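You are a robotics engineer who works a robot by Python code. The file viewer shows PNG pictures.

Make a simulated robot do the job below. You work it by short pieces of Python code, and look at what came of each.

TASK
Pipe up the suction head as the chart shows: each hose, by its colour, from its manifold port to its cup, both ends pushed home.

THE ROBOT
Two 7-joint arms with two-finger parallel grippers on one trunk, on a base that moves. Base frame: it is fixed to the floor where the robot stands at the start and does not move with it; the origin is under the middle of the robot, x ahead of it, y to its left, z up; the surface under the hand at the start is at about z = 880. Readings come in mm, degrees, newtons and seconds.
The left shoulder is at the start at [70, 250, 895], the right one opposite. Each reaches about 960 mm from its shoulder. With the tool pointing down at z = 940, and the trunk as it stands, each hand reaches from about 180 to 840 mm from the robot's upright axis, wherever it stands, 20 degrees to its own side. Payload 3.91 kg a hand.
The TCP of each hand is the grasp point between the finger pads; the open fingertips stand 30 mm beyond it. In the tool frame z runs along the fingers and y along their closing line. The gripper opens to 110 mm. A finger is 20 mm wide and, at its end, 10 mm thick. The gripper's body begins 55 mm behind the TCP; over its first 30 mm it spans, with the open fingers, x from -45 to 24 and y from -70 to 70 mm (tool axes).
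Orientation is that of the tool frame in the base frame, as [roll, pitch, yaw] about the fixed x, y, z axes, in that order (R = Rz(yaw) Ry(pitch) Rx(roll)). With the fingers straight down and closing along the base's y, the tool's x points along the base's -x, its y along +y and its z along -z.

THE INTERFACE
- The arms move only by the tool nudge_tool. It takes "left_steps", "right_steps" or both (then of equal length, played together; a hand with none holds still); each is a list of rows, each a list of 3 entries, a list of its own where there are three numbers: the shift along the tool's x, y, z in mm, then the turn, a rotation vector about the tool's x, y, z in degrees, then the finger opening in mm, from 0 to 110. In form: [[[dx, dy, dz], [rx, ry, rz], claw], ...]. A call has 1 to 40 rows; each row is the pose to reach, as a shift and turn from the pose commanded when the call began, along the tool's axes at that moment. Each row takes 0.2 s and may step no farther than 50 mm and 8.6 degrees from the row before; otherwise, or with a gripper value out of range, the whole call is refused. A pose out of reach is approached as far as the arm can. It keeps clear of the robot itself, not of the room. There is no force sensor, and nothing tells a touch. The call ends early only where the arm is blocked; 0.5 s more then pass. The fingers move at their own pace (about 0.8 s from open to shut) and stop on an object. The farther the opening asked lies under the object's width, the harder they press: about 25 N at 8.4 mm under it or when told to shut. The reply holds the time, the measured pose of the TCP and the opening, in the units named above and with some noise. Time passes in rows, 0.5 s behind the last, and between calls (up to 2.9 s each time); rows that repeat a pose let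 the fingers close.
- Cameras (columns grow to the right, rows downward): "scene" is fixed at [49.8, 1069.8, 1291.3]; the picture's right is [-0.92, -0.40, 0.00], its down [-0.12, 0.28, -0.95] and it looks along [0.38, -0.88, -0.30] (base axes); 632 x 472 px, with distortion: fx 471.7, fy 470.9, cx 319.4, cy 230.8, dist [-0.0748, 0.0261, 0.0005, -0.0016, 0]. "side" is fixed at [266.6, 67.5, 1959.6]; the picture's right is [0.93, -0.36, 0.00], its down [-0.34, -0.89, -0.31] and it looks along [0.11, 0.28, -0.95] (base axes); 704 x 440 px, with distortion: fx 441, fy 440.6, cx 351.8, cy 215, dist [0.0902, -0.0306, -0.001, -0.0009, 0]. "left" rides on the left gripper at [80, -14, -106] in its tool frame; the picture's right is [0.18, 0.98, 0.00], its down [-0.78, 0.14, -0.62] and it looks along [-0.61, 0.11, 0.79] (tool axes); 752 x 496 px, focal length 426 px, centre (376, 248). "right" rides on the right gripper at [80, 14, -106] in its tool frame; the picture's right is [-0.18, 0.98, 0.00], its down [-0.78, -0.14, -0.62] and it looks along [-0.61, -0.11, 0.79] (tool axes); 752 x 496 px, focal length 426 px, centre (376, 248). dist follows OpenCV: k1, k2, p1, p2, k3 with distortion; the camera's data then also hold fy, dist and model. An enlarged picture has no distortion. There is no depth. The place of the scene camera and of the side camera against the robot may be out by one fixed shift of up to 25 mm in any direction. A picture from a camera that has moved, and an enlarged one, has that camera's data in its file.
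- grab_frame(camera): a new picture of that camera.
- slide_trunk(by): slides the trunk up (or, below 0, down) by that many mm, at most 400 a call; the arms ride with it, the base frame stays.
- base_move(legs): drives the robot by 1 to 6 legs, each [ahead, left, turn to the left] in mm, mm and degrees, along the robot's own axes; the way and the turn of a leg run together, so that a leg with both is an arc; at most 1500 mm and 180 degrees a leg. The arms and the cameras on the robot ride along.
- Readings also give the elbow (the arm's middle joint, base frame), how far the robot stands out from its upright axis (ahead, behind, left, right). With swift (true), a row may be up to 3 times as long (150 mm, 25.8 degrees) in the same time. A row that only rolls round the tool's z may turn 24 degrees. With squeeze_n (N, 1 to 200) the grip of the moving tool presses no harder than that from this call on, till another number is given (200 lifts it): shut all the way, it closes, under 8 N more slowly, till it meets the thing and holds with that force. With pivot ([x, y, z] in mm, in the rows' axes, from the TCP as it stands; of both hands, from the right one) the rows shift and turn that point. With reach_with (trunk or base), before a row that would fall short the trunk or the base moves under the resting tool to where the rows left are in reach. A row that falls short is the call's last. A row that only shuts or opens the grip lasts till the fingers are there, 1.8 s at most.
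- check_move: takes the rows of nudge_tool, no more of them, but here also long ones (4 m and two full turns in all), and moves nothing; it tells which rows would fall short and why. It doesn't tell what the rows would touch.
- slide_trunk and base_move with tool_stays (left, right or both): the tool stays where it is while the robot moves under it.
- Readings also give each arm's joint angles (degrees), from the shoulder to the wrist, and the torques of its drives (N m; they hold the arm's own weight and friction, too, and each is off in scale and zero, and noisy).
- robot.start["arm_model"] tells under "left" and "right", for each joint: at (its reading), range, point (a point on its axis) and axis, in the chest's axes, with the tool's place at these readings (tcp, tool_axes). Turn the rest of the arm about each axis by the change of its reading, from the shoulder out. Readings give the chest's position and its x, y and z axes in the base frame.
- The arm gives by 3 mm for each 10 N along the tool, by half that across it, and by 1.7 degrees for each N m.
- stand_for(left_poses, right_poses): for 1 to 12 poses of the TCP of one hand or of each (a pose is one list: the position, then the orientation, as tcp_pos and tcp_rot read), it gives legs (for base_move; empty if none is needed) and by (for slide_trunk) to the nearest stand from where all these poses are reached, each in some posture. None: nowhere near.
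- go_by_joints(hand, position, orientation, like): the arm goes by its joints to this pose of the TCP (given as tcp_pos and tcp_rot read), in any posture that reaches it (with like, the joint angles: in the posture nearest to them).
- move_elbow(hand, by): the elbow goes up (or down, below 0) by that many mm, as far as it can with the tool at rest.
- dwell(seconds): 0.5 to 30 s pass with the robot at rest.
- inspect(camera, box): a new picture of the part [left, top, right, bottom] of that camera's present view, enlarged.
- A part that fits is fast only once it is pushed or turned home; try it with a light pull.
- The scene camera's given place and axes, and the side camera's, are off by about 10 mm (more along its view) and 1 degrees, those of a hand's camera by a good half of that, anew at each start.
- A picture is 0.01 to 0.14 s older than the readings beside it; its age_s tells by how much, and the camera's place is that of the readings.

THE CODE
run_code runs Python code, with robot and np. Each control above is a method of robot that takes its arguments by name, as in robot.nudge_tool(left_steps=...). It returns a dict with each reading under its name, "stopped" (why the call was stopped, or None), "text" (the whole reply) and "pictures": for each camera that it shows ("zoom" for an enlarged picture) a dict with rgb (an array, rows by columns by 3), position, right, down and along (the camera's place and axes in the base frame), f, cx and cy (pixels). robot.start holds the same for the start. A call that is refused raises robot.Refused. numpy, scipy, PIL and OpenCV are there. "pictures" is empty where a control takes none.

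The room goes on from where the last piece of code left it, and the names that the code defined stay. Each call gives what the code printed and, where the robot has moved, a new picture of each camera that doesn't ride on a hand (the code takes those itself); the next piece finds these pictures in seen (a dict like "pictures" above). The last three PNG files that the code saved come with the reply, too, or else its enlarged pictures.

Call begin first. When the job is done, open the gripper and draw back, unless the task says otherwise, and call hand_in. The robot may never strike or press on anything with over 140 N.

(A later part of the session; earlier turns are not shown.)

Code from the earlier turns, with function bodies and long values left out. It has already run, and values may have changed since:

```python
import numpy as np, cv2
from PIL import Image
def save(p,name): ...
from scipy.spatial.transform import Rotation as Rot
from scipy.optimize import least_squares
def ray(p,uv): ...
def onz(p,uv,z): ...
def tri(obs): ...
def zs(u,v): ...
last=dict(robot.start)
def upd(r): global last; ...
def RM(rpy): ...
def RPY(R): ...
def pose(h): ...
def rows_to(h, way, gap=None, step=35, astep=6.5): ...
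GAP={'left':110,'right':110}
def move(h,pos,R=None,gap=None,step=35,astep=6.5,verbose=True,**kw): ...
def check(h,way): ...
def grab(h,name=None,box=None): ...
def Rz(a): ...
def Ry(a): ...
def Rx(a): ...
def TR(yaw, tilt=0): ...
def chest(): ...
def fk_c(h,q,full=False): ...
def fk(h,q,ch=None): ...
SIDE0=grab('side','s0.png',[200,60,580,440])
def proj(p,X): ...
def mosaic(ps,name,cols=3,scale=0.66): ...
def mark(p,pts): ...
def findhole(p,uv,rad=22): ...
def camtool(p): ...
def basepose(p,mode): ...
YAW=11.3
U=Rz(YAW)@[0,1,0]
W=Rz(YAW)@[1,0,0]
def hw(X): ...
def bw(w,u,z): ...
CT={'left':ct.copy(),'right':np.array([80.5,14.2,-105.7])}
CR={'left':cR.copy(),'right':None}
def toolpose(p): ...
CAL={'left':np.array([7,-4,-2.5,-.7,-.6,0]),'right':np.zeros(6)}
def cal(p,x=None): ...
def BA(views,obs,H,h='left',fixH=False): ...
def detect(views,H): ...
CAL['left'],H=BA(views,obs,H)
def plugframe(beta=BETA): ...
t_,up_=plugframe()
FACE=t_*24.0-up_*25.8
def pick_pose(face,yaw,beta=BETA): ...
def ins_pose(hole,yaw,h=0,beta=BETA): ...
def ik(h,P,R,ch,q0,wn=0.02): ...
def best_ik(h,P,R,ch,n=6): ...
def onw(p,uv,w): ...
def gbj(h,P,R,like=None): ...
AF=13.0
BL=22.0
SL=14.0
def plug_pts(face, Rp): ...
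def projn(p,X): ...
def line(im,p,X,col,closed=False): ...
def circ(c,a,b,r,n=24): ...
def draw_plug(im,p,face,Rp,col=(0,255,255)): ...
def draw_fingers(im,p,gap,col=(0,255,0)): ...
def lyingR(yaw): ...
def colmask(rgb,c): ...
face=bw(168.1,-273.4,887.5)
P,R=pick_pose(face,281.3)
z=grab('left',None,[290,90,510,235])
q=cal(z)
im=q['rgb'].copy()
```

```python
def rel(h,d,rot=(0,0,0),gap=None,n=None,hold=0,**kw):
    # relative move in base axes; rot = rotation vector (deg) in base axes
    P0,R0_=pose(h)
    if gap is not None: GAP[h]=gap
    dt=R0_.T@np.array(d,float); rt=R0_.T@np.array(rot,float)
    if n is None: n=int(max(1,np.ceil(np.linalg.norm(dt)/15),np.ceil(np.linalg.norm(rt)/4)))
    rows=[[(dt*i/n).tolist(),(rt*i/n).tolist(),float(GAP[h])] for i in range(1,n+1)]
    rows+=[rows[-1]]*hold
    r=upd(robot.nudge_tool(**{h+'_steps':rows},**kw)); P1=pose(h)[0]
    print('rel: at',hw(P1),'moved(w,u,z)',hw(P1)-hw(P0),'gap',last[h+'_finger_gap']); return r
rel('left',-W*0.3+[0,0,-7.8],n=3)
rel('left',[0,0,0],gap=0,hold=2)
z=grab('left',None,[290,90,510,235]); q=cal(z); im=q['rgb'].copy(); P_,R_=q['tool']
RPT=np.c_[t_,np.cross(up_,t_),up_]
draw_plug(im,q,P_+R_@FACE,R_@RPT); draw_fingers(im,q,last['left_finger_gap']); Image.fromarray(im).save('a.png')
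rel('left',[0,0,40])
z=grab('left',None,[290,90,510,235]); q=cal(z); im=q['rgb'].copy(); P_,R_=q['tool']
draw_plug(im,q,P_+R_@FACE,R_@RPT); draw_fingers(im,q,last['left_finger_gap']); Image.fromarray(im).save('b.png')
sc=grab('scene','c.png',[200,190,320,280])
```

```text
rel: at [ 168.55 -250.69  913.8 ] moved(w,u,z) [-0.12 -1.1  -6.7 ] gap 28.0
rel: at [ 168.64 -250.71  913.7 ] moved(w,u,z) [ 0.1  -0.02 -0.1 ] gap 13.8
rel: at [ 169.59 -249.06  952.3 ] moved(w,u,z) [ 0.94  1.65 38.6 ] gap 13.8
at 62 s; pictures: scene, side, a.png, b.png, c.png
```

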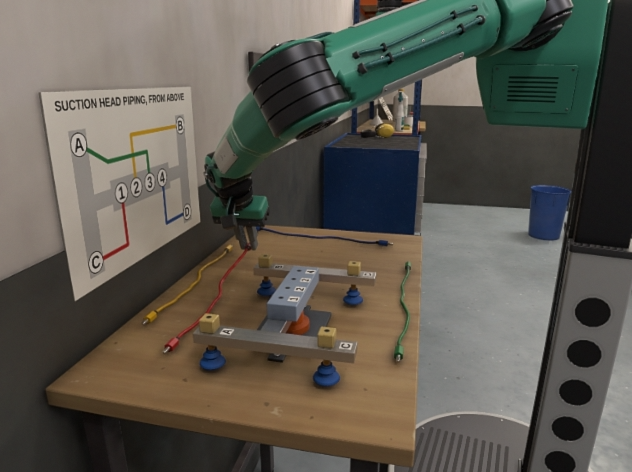

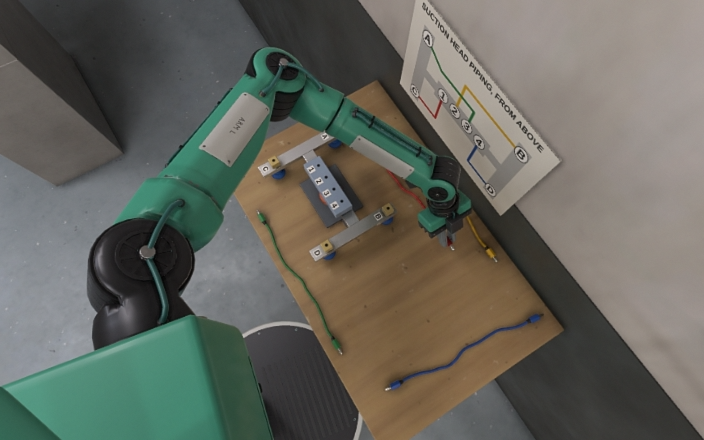

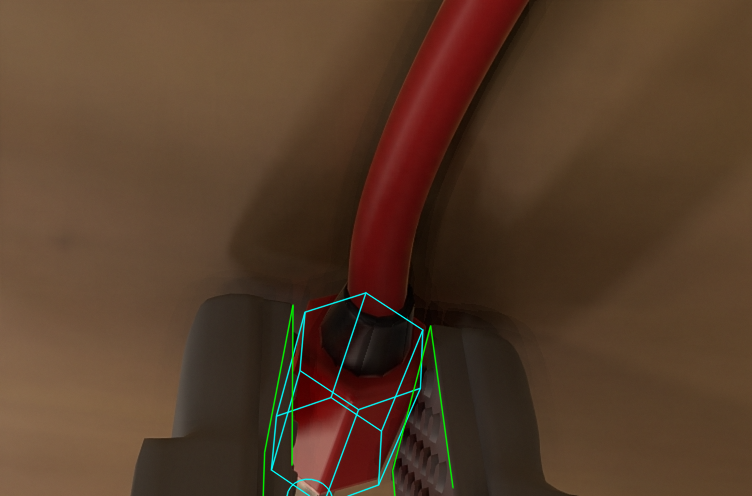

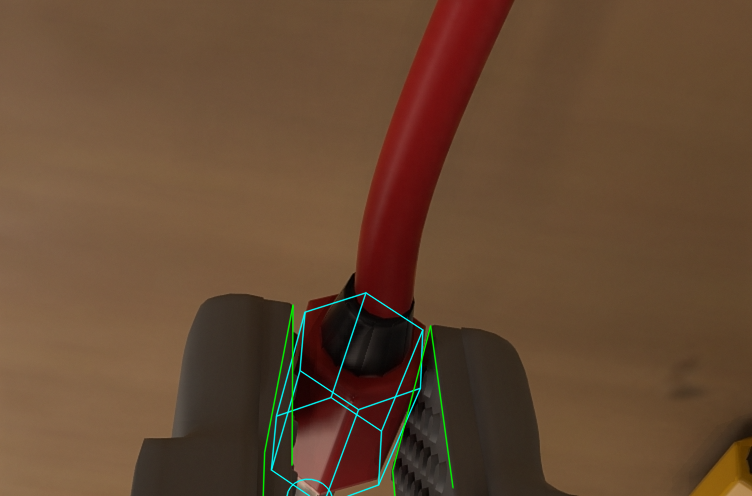

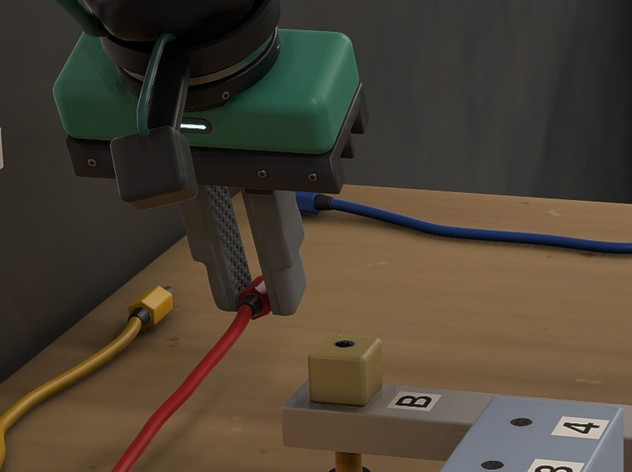

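```python
def fpose(face,yaw,tilt,F=None):
    R=TR(yaw,tilt); return np.array(face)-R@(FACE if F is None else F),R
def path(h,way,step=25,astep=6,**kw):
    out=None
    rows=rows_to(h,way,None,step,astep)
    if len(rows)<=40:
        out=upd(robot.nudge_tool(**{h+'_steps':rows},**kw))
    else:
        for P,R in way:
            out=move(h,P,R,step=step,astep=astep,verbose=False,**kw)
            if out['stopped'] or np.linalg.norm(pose(h)[0]-P)>8: break
    P,R=way[-1]; p,Rm=pose(h)
    print(h,'at',hw(p),'err',P-p,Rot.from_matrix(R@Rm.T).as_rotvec(degrees=True),'gap',last[h+'_finger_gap'],'q',np.round(last[h+'_joint angles']))
    return out
way=[fpose(bw(160,-240,1020),275,10),fpose(bw(140,-180,1080),255,-25),fpose(bw(130,-120,1100),225,-50),fpose(bw(120,-60,1100),191,-65)]
print(check('left',way+[ins_pose(H['1'],191,60),ins_pose(H['1'],191,0)]))
```

```text
every row is in reach
at 62 s; pictures: scene, side
```

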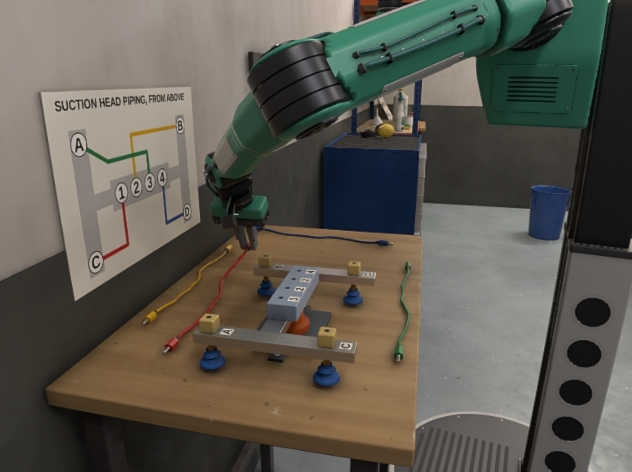

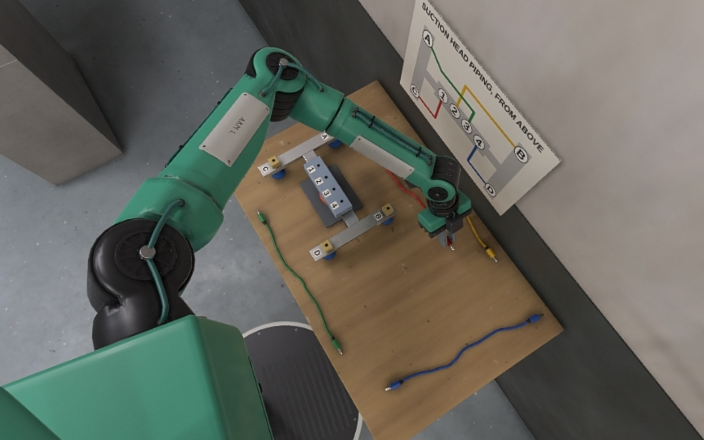

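```python
path('left',way[:2])
sc=grab('scene','a.png',[110,130,400,380]); p=grab('left','b.png')
```

```text
left at [ 136.88 -187.66 1116.8 ] err [ 0.43  3.93 -1.83] [-0.24 -0.12 -0.28] gap 13.8 q [  85.   48. -103.  112.   65.  -96.  -38.]
at 65 s; pictures: scene, side, a.png, b.png
```

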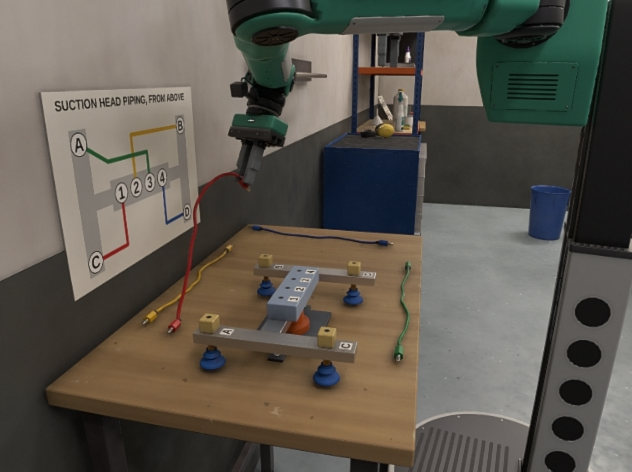

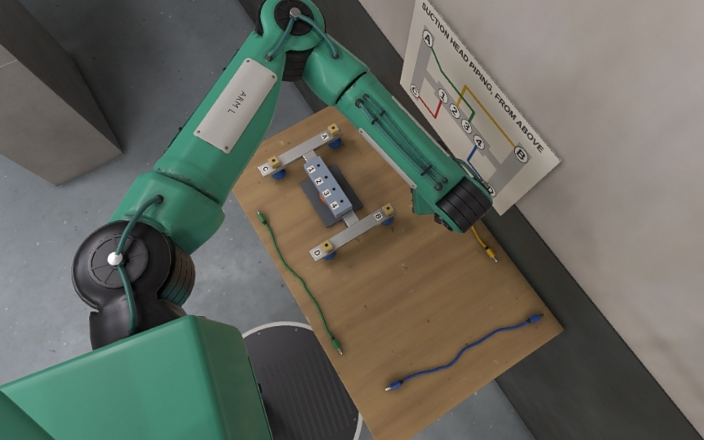

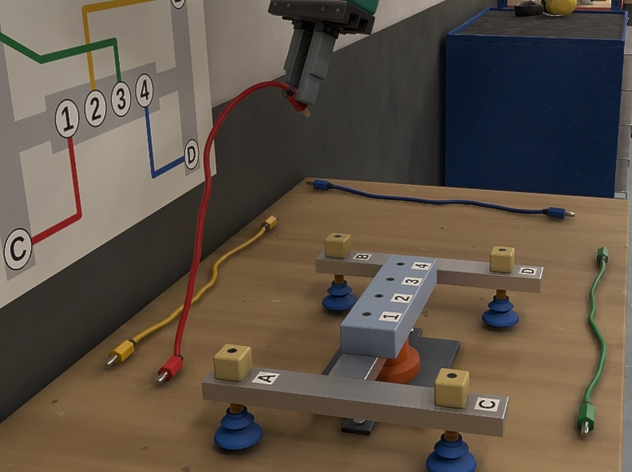

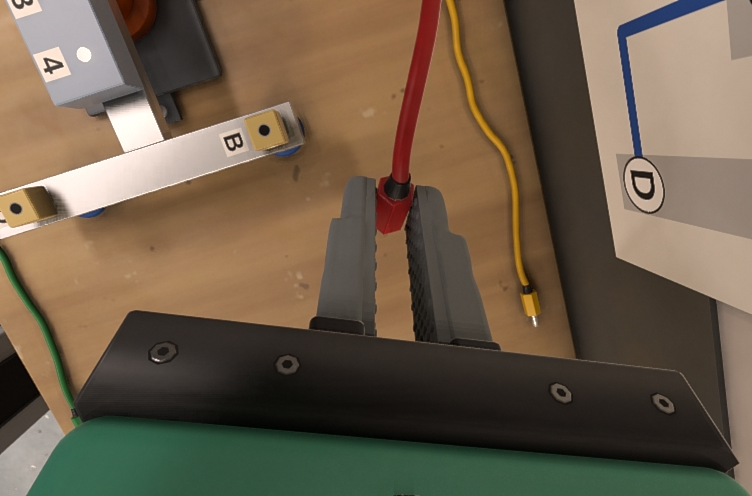

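```python
way=[fpose(bw(100,-170,1160),235,-45),fpose(bw(50,-120,1190),191,-65)]
print(check('left',way))
path('left',way); upd(robot.dwell(seconds=1))
sc=grab('scene','a.png',[110,100,400,350]); p=grab('left','b.png'); z=grab('left','c.png',[330,165,460,251])
```

```text
left hand would fall short: row 2 (row 2: joint 4 at its end (1 is at the shoulder); short by 50.0 mm and 26.0 degrees; the last pose is in reach with the trunk moved by -350.0 mm; with reach_with the robot looks for a place from which the rows are in reach)
left at [  60.04 -150.69 1200.4 ] err [-41.18  23.2   13.6 ] [  5.71  -9.25 -23.12] gap 13.8 q [ 100.   58. -123.  144.   28. -102.  -54.]
at 69 s; pictures: scene, side, a.png, b.png, c.png
```

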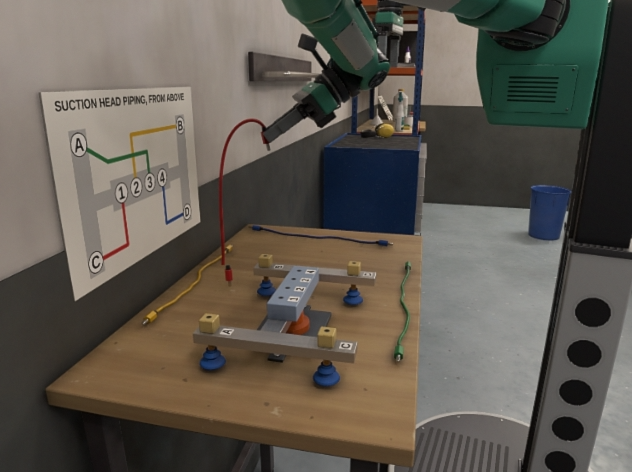

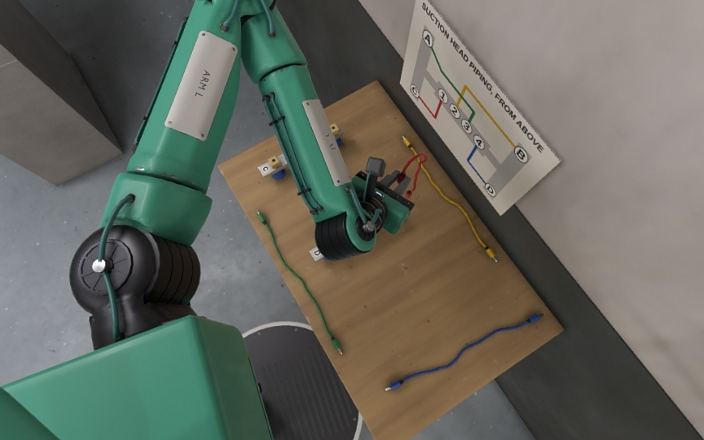

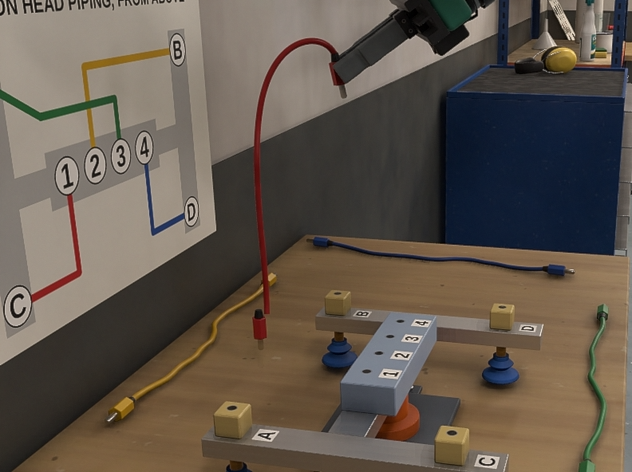

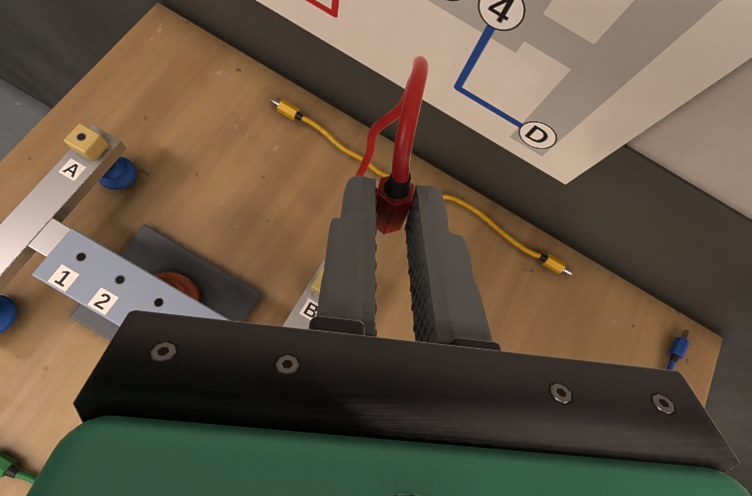

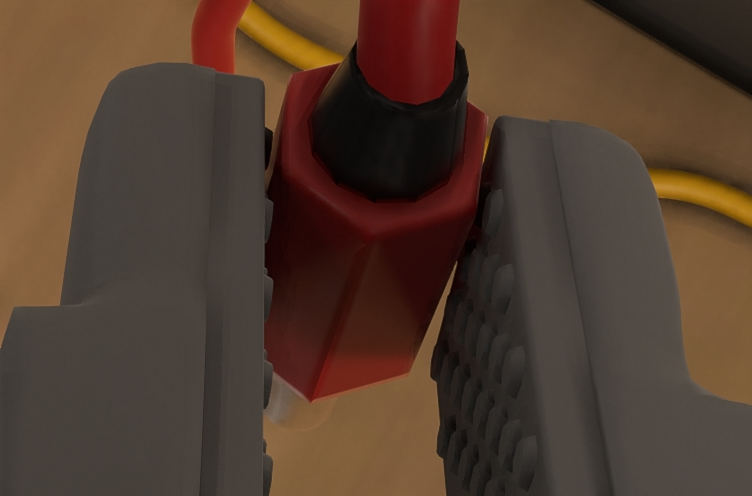

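```python
upd(robot.dwell(seconds=2))
sc=grab('scene','a.png',[190,240,290,315]); sd=grab('side','b.png',[370,140,470,215])
# calibrate fixed cameras on the ports (shift + rotation)
for nm,cam in [('scene',sc),('side',sd)]: print({k:v for k,v in cam.items() if k!='rgb'})
```

```text
{'position': array([  49.8, 1069.8, 1291.3]), 'right': array([-0.92, -0.4 ,  0.  ]), 'down': array([-0.12,  0.28, -0.95]), 'along': array([ 0.38, -0.88, -0.3 ]), 'f': 2944.9, 'cx': 814.0, 'cy': -57.9, 'age_s': 0.121}
{'position': array([ 266.6,   67.5, 1959.6]), 'right': array([ 0.93, -0.36,  0.  ]), 'down': array([-0.34, -0.89, -0.31]), 'along': array([ 0.11,  0.28, -0.95]), 'f': 2601.5, 'cx': -48.2, 'cy': 441.5, 'age_s': 0.123}
at 74 s; pictures: scene, side, a.png, b.png
```

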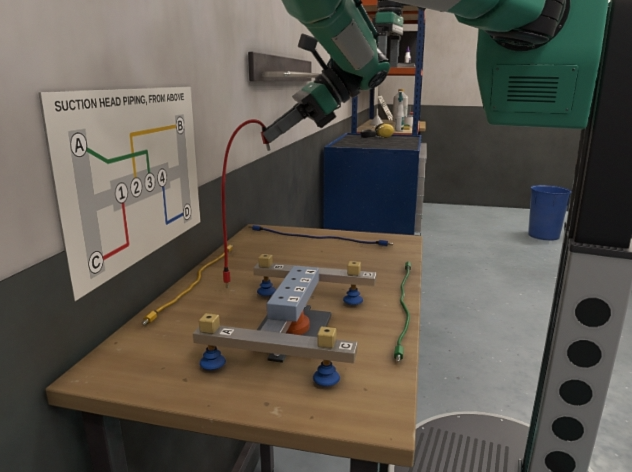

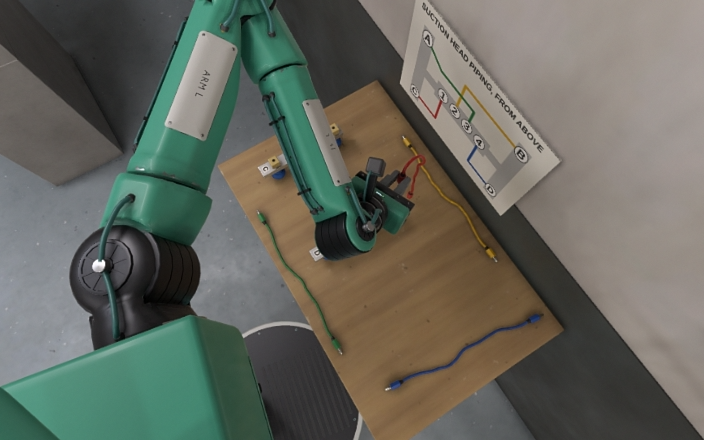

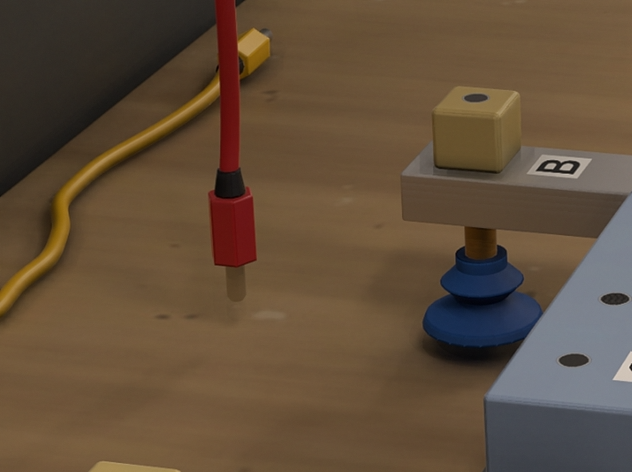

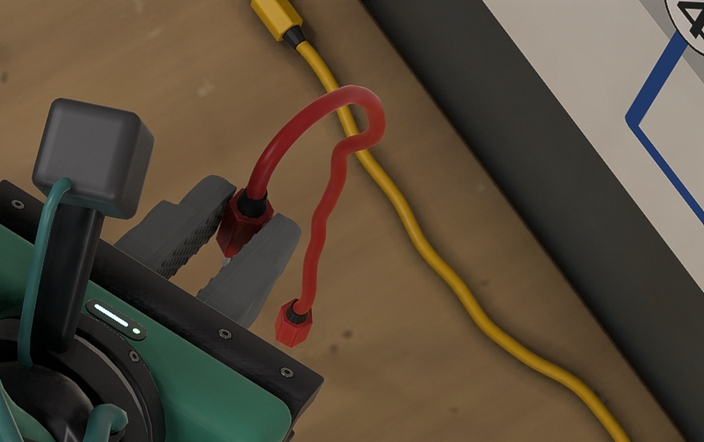

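```python
FIX={'scene':np.zeros(6),'side':np.zeros(6)}
def calf(p,cam,x=None):
    x=FIX[cam] if x is None else x
    q=dict(p); Rc=Rot.from_matrix(np.c_[p['right'],p['down'],p['along']]).as_matrix()@Rot.from_rotvec(x[3:],degrees=True).as_matrix()
    q['position']=p['position']+x[:3]; q['right'],q['down'],q['along']=Rc.T; return q
zz=grab('scene',None,[190,240,380,380]); 
Image.fromarray(mark(zz,H)).save('a.png'); Image.fromarray(cv2.resize(mark(SIDE0,H)[40:260,170:400],None,fx=3,fy=3)).save('b.png')
print({n:proj(zz,X).round() for n,X in H.items()}); print({n:proj(SIDE0,X).round() for n,X in H.items()})
```

```text
{'1': array([292., 223.]), '2': array([314., 190.]), '3': array([335., 159.]), '4': array([354., 131.]), 'B': array([243.,  80.]), 'D': array([535., 105.]), 'A': array([ 52., 290.]), 'C': array([442., 335.])}
{'1': array([276., 124.]), '2': array([285., 138.]), '3': array([295., 152.]), '4': array([304., 166.]), 'B': array([359., 174.]), 'D': array([287., 217.]), 'A': array([293.,  80.]), 'C': array([224., 119.])}
at 74 s; pictures: a.png, b.png
```

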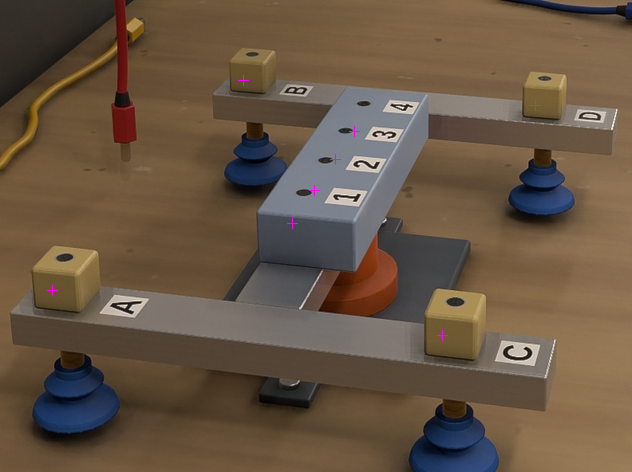

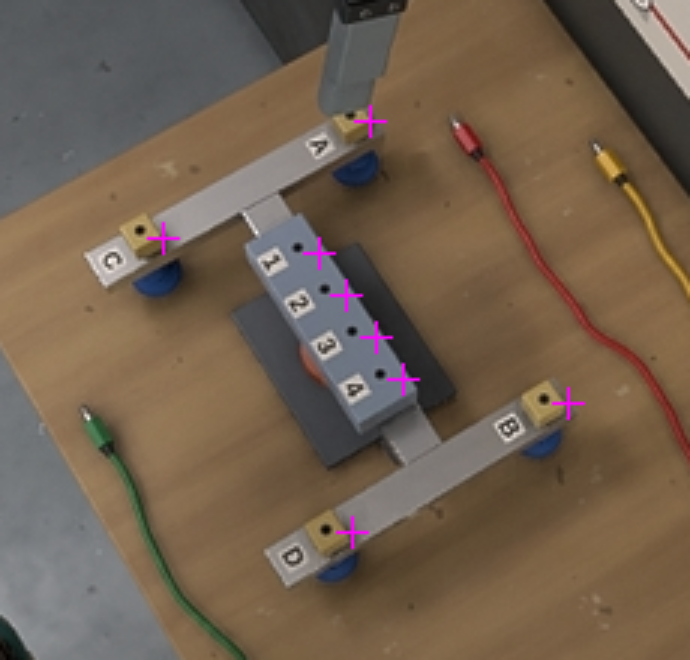

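```python
def darkc(p,uv,r):
    g=p['rgb'].astype(float).max(2); u,v=int(round(uv[0])),int(round(uv[1])); w=g[v-r:v+r+1,u-r:u+r+1]
    bg=np.percentile(w,70); wt=np.clip((bg*0.8-w),0,None); yy,xx=np.mgrid[v-r:v+r+1,u-r:u+r+1]
    return np.array([(wt*xx).sum(),(wt*yy).sum()])/wt.sum()
so={'1':(303,192),'2':(325,160),'3':(345,130),'4':(363,103),'B':(252,54),'D':(544,78),'A':(64,257),'C':(455,302)}
so={k:darkc(zz,v,9) for k,v in so.items()}
do={'1':(297,247),'2':(324,289),'3':(351,331),'4':(379,374),'B':(543,399),'D':(325,530),'C':(139,231)}
do={k:darkc(SIDE0,(v[0]/3+170-.3,v[1]/3+40-.3),3) for k,v in do.items()}
for cam,p,ob,sg in [('scene',zz,so,0.5),('side',SIDE0,do,0.2)]:
    f=lambda x:np.r_[np.concatenate([proj(calf(p,cam,x),H[k])-v for k,v in ob.items()])/sg,x[:3]/15,x[3:]/1]
    s=least_squares(f,np.zeros(6)); FIX[cam]=s.x; print(cam,s.x,(s.fun[:-6]*sg))
X,e=tri([(calf(sc,'scene'),(230,172)),(calf(sd,'side'),(301,311))]); print('free plug boot',hw(X),e)
P_,R_=pose('left'); print('held face',hw(P_+R_@FACE),R_@t_)
print(proj(calf(sd,'side'),P_+R_@(FACE-t_*30)))
```

```text
scene [ 4.77  5.11 -9.11 -0.37  0.09 -0.03] [-0.01 -0.05 -0.04 -0.15 -0.02 -0.2  -0.07 -0.32  0.12 -0.01 -0.01  0.45  0.03  0.32  0.   -0.04]
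side [ 8.08 -2.33 -4.78 -0.11  0.41 -0.39] [-0.01  0.02 -0.03 -0.03  0.02 -0.01  0.03  0.03 -0.02  0.01  0.01 -0.02 -0.01  0.  ]
free plug boot [ 162.67 -117.17  934.23] [0.12 0.12]
held face [  79.96 -143.75 1172.02] [-0.14 -0.13 -0.98]
[255.46 195.03]
at 74 s; pictures: none, as the robot has not moved
```

```python
def safe_path(h,way,**kw):
    t=check(h,way)
    if 'every row is in reach' not in t: print('NOT MOVED:',t); return None
    return path(h,way,**kw)
way=[fpose(bw(100,-90,1180),213,-56),fpose(bw(100,-70,1170),210,-58),fpose(bw(90,0,1120),200,-62),fpose(bw(70,60,1070),191,-65),fpose(bw(20,60,1030),191,-65)]
safe_path('left',way,step=15); upd(robot.dwell(seconds=1))
sc=grab('scene','a.png',[110,130,400,380]); p=grab('left','b.png')
```

```text
left at [  -7.23   61.81 1053.9 ] err [ 1.73 -1.37  0.1 ] [-0.04  0.2  -0.1 ] gap 13.8 q [  64.   99. -127.  128.  -51.  -53.  -47.]
at 80 s; pictures: scene, side, a.png, b.png
```

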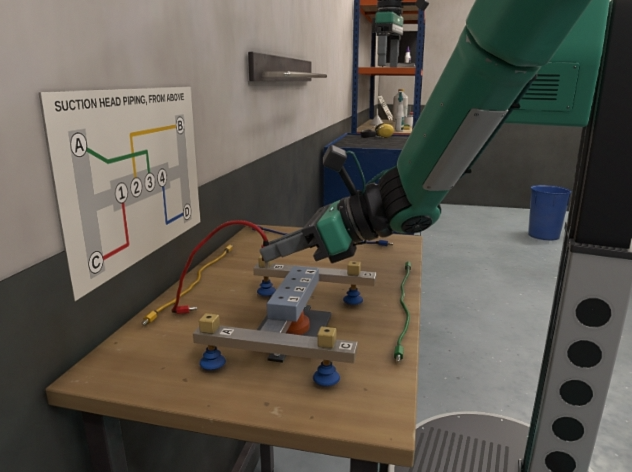

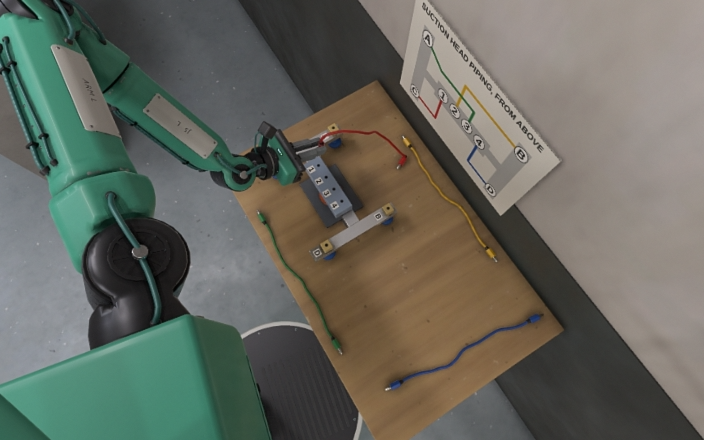

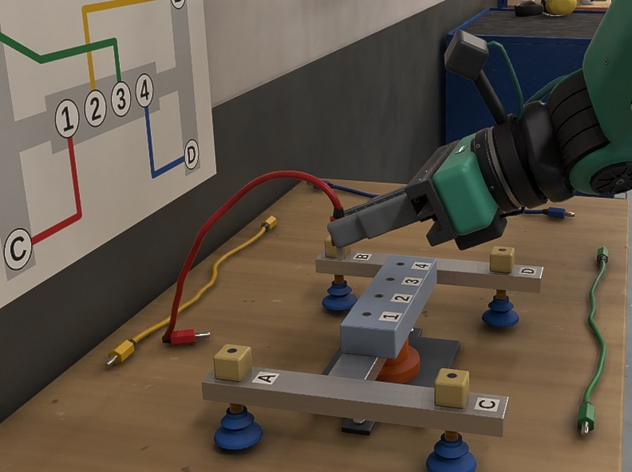

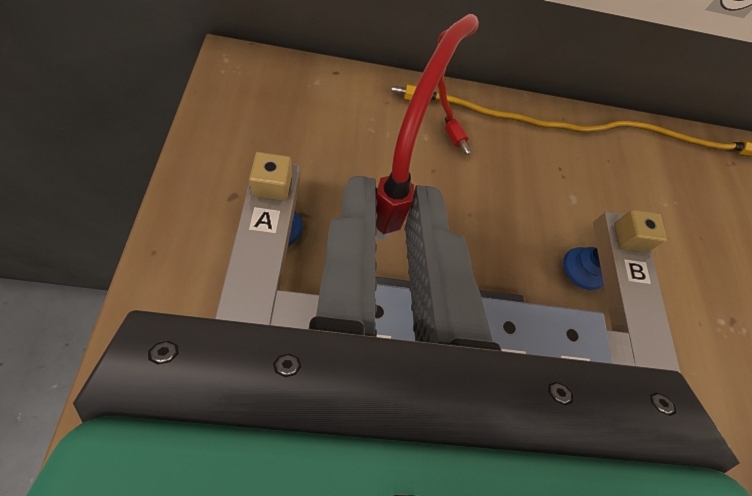

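```python
sc=grab('scene','a.png',[140,270,240,345]); sd=grab('side','b.png',[340,115,440,190]); sc2=grab('scene','c.png',[235,225,335,300])
```

```text
at 80 s; pictures: a.png, b.png, c.png
```

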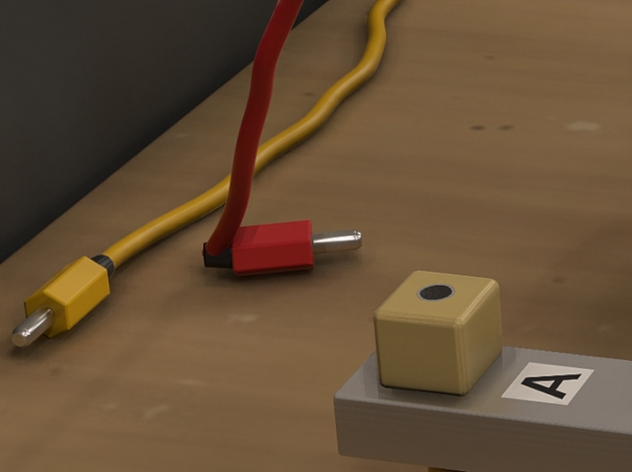

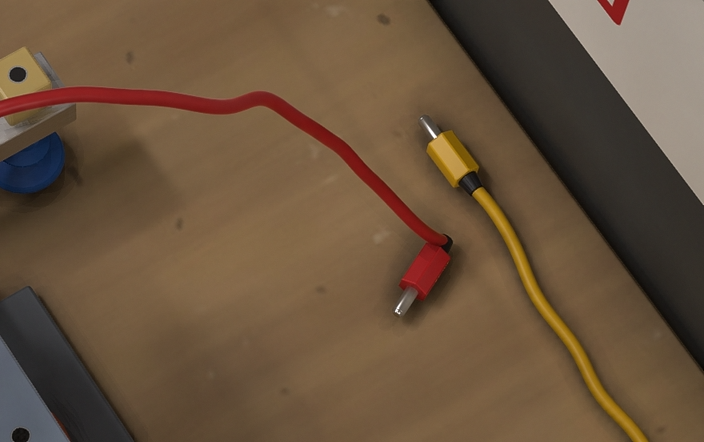

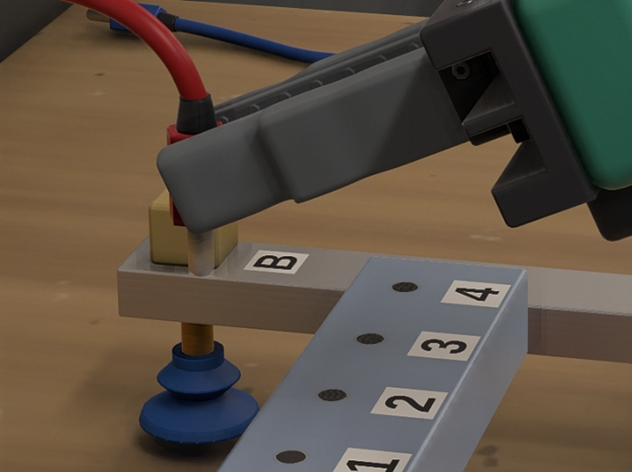

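```python
way=[fpose(bw(80,-10,1130),200,-60),fpose(bw(115,-120,1175),225,-50),fpose(bw(135,-230,1180),240,-42)]
safe_path('left',way,step=15); upd(robot.dwell(seconds=2))
sc=grab('scene','a.png',[150,200,350,350]); sd=grab('side','b.png',[340,125,520,265])
```

```text
left at [ 125.42 -242.48 1211.5 ] err [-0.24  1.67  0.67] [ 0.12  0.01 -0.13] gap 13.8 q [  96.   38. -105.  119.   61. -110.  -41.]
at 89 s; pictures: scene, side, a.png, b.png
```

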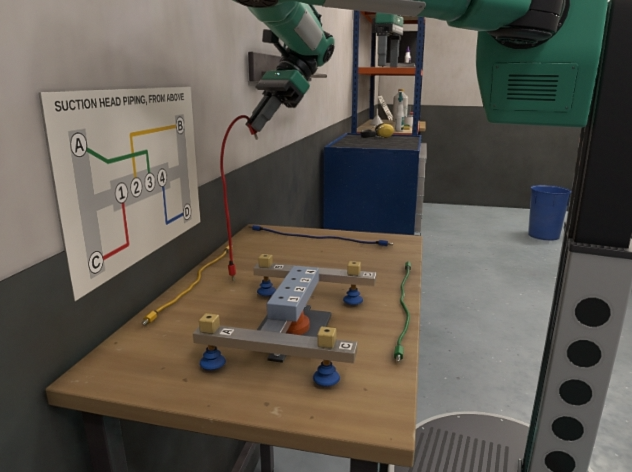

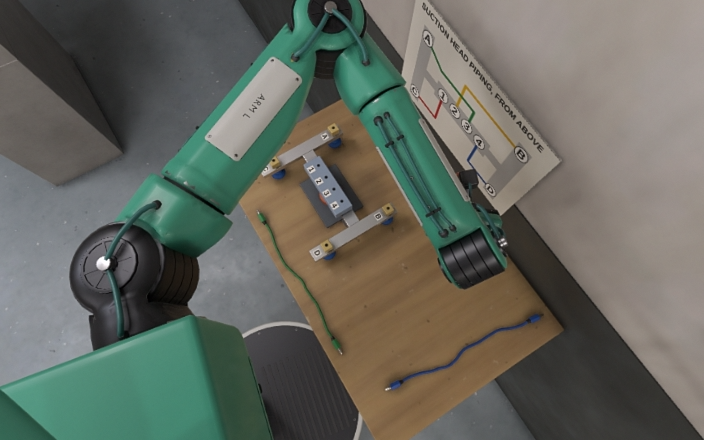

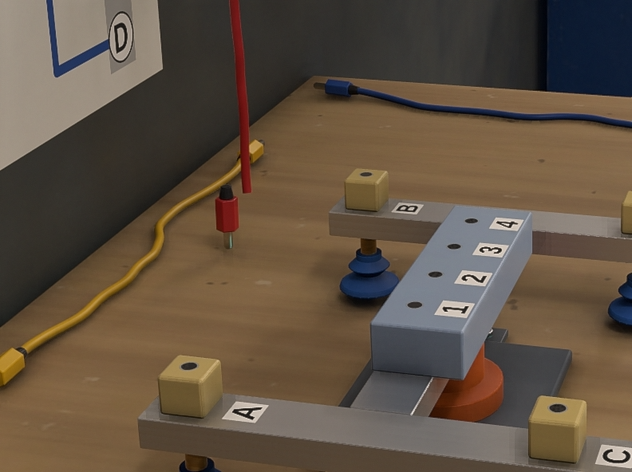

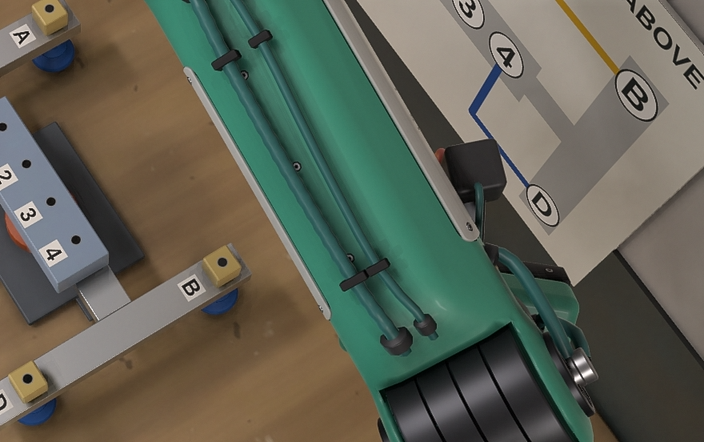

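```python
upd(robot.dwell(seconds=3))
way=[fpose(bw(140,-225,1160),240,-42),fpose(bw(135,-120,1150),230,-48),fpose(bw(120,0,1130),215,-56),fpose(bw(90,80,1110),200,-62)]
safe_path('left',way,step=15); upd(robot.dwell(seconds=1))
sc=grab('scene','a.png',[150,200,350,350]); sd=grab('side','b.png',[320,115,500,255])
```

```text
left at [  64.14   78.05 1136.3 ] err [ 1.95 -1.4  -0.98] [-0.19 -0.17  0.06] gap 13.8 q [  89.  106. -126.  132.  -12.  -46.  -79.]
at 103 s; pictures: scene, side, a.png, b.png
```

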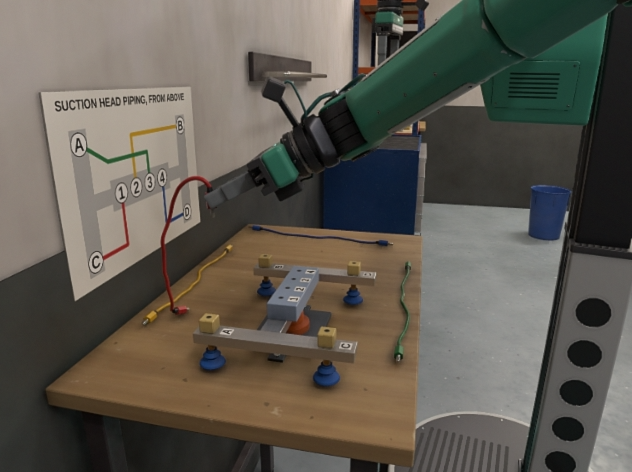

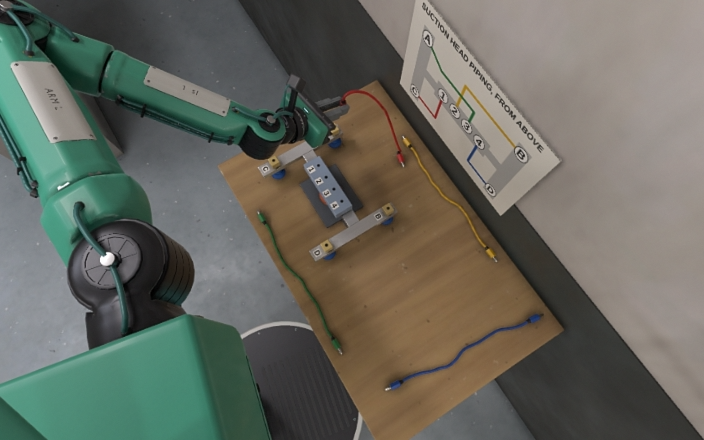

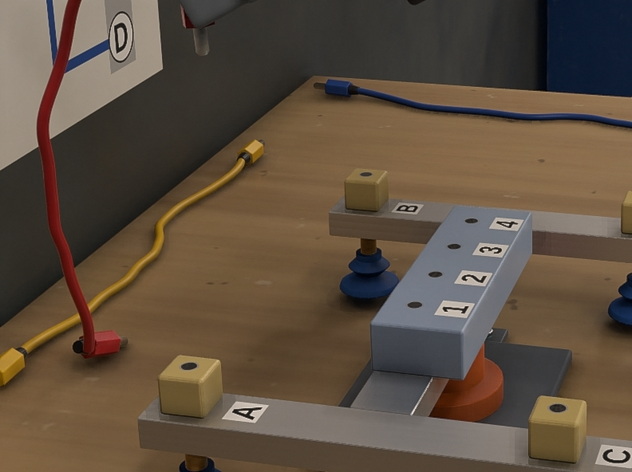

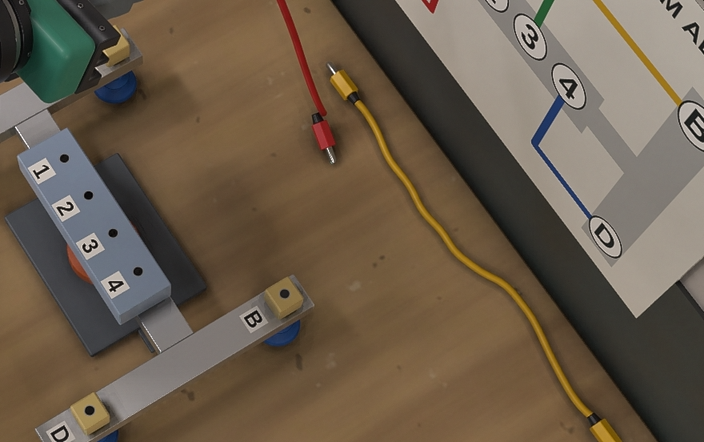

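```python
way=[fpose(bw(95,-20,1165),210,-58),fpose(bw(105,-120,1178),225,-50),fpose(bw(105,-195,1178),235,-46)]
safe_path('left',way,step=12); upd(robot.dwell(seconds=8))
way=[fpose(bw(100,-185,1160),235,-46),fpose(bw(90,-130,1130),228,-52),fpose(bw(60,-40,1080),210,-60),fpose(bw(20,30,1035),191.3,-65)]
safe_path('left',way,step=12); upd(robot.dwell(seconds=1))
sc=grab('scene','a.png',[150,200,350,350]); sd=grab('side','b.png',[320,115,500,255])
```

```text
left at [  95.98 -208.14 1208.5 ] err [-3.24  1.07  0.59] [0.2  0.29 0.06] gap 13.8 q [  97.   43. -110.  128.   54. -110.  -41.]
left at [  -5.99   31.79 1058.3 ] err [ 0.53 -1.72  0.7 ] [-0.13 -0.23  0.24] gap 13.8 q [  69.   97. -132.  131.  -47.  -56.  -53.]
at 129 s; pictures: scene, side, a.png, b.png
```

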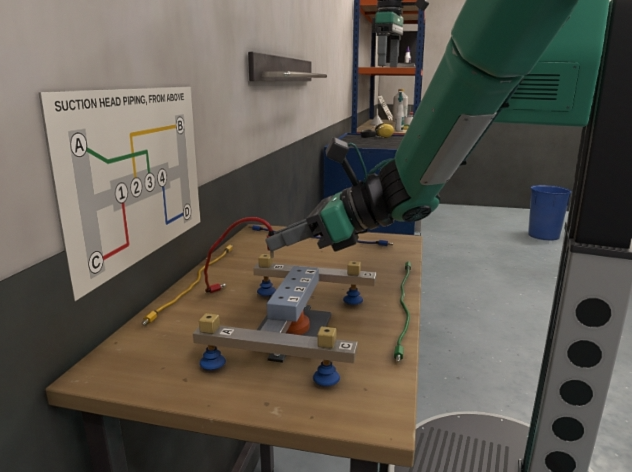

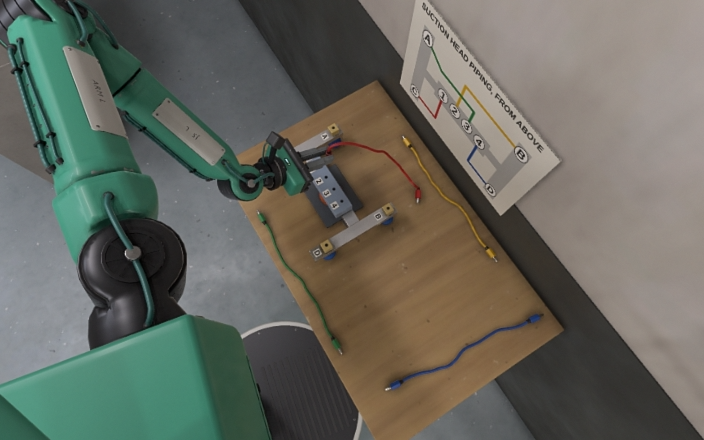

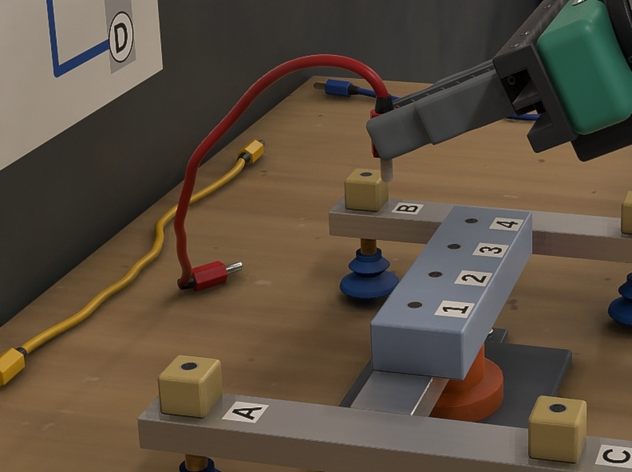

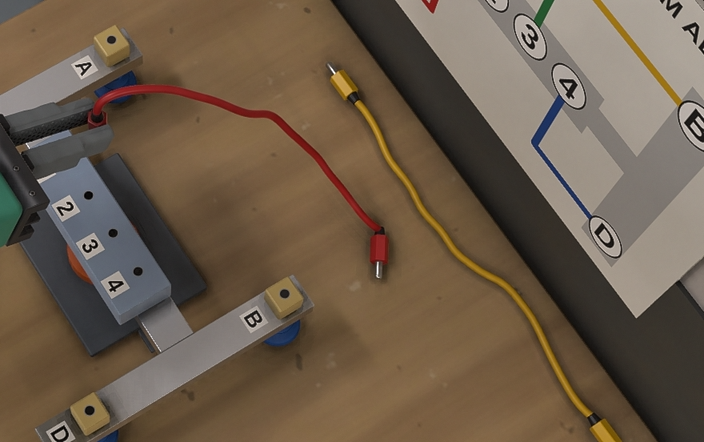

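```python
safe_path('left',[fpose(bw(-35,62,1035),191.3,-65)],step=10); upd(robot.dwell(seconds=0.5))
sd=grab('side','a.png',[320,115,500,255])
```

```text
left at [ -61.92   63.16 1060.6 ] err [ 1.33 -0.92 -1.6 ] [-0.15 -0.13  0.14] gap 13.8 q [  57.  102. -129.  132.  -59.  -58.  -44.]
at 131 s; pictures: scene, side, a.png
```

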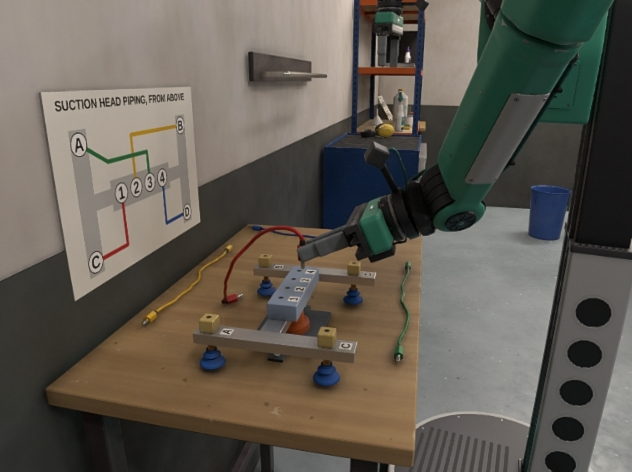

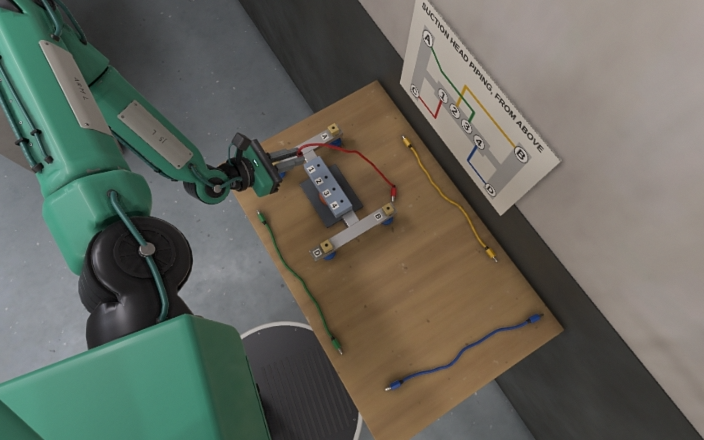

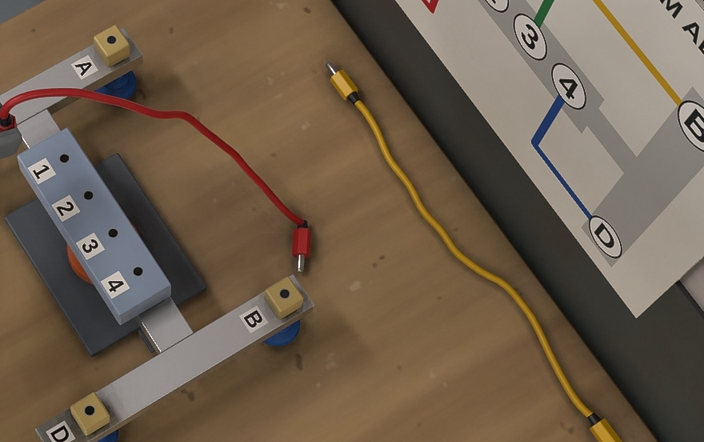

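```python
AF=13.6
def zoomat(cam,X,half=None):
    if cam in('left','right'):
        P,R=pose(cam); Rc=R@CR[cam]; p=dict(position=P+R@CT[cam],right=Rc[:,0],down=Rc[:,1],along=Rc[:,2],f=426.5,cx=376,cy=248)
        Rc=Rc@Rot.from_rotvec(CAL[cam][3:],degrees=True).as_matrix(); p.update(position=P+R@(CT[cam]+CAL[cam][:3]),right=Rc[:,0],down=Rc[:,1],along=Rc[:,2])
        u=proj(p,X); hx,hy=(63,41) if half is None else (half,half*496/752)
        u=np.clip(u,[hx,hy],[752-hx,496-hy])
        return cal(grab(cam,None,[u[0]-hx,u[1]-hy,u[0]+hx,u[1]+hy]))
    p=calf(robot.start['pictures'][cam],cam); d=np.array(X)-p['position']; x=np.array([d@p['right'],d@p['down']])/(d@p['along'])
    r2=x@x; x=x*(1+p['dist'][0]*r2+p['dist'][1]*r2*r2); u=np.array([p['cx'],p['cy']])+p['f']*x
    hx=half or (52 if cam=='scene' else 58); hy=hx*(472/632 if cam=='scene' else 440/704)
    return calf(grab(cam,None,[u[0]-hx,u[1]-hy,u[0]+hx,u[1]+hy]),cam)
def crop(p,X,half,scale):
    u=proj(p,X); x0,y0=int(u[0]-half),int(u[1]-half)
    M=np.array([[scale,0,-x0*scale+(scale-1)/2],[0,scale,-y0*scale+(scale-1)/2]],float)
    q=dict(p); q['rgb']=cv2.warpAffine(p['rgb'],M,(int(2*half*scale),int(2*half*scale)),flags=cv2.INTER_CUBIC)
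    q['f']=p['f']*scale; q['cx']=p['cx']*scale+M[0,2]; q['cy']=p['cy']*scale+M[1,2]; return q
def gam(im,g=0.7): return (255*(im/255.)**g).astype(np.uint8)
def look(hole,h='left',F=None,RP=None,name='a.png',draw=True):
    F=FACE if F is None else F; RP=RPT if RP is None else RP
    zh=zoomat(h,pose(h)[0]+pose(h)[1]@(F+RP[:,0]*2)); P,R=zh['tool']; face=P+R@F; Rp=R@RP
    zs_=crop(zoomat('scene',hole+[0,0,18]),hole+[0,0,18],124,2)
    ims=[]
    for q in(zh,zs_):
        im=gam(q['rgb'])
        if draw:
            draw_plug(im,q,face,Rp); line(im,q,circ(hole,W,U,3.75),(255,0,255),True)
        ims.append(im)
    Image.fromarray(np.hstack(ims)).save(name)
    print('model tip - hole (w,u,z):',hw(face+Rp[:,0]*SL)-hw(hole),'axis',Rz(-YAW)@Rp[:,0])
    return zh,zs_
P,R=ins_pose(H['1'],191.3,24)
safe_path('left',[(P+[0,0,15],R),(P,R)],step=10); upd(robot.dwell(seconds=0.5))
zh,zs_=look(H['1'])
Image.fromarray(np.hstack([gam(zh['rgb']),gam(zs_['rgb'])])).save('b.png')
```

```text
left at [ -23.5    52.83 1014.3 ] err [-2.04  0.82  1.65] [ 0.35 -0.03 -0.08] gap 13.8 q [  56.   92. -129.  124.  -55.  -62.  -42.]
model tip - hole (w,u,z): [ 0.99 -0.76  7.57] axis [-0.   -0.01 -1.  ]
at 134 s; pictures: scene, side, a.png, b.png
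```

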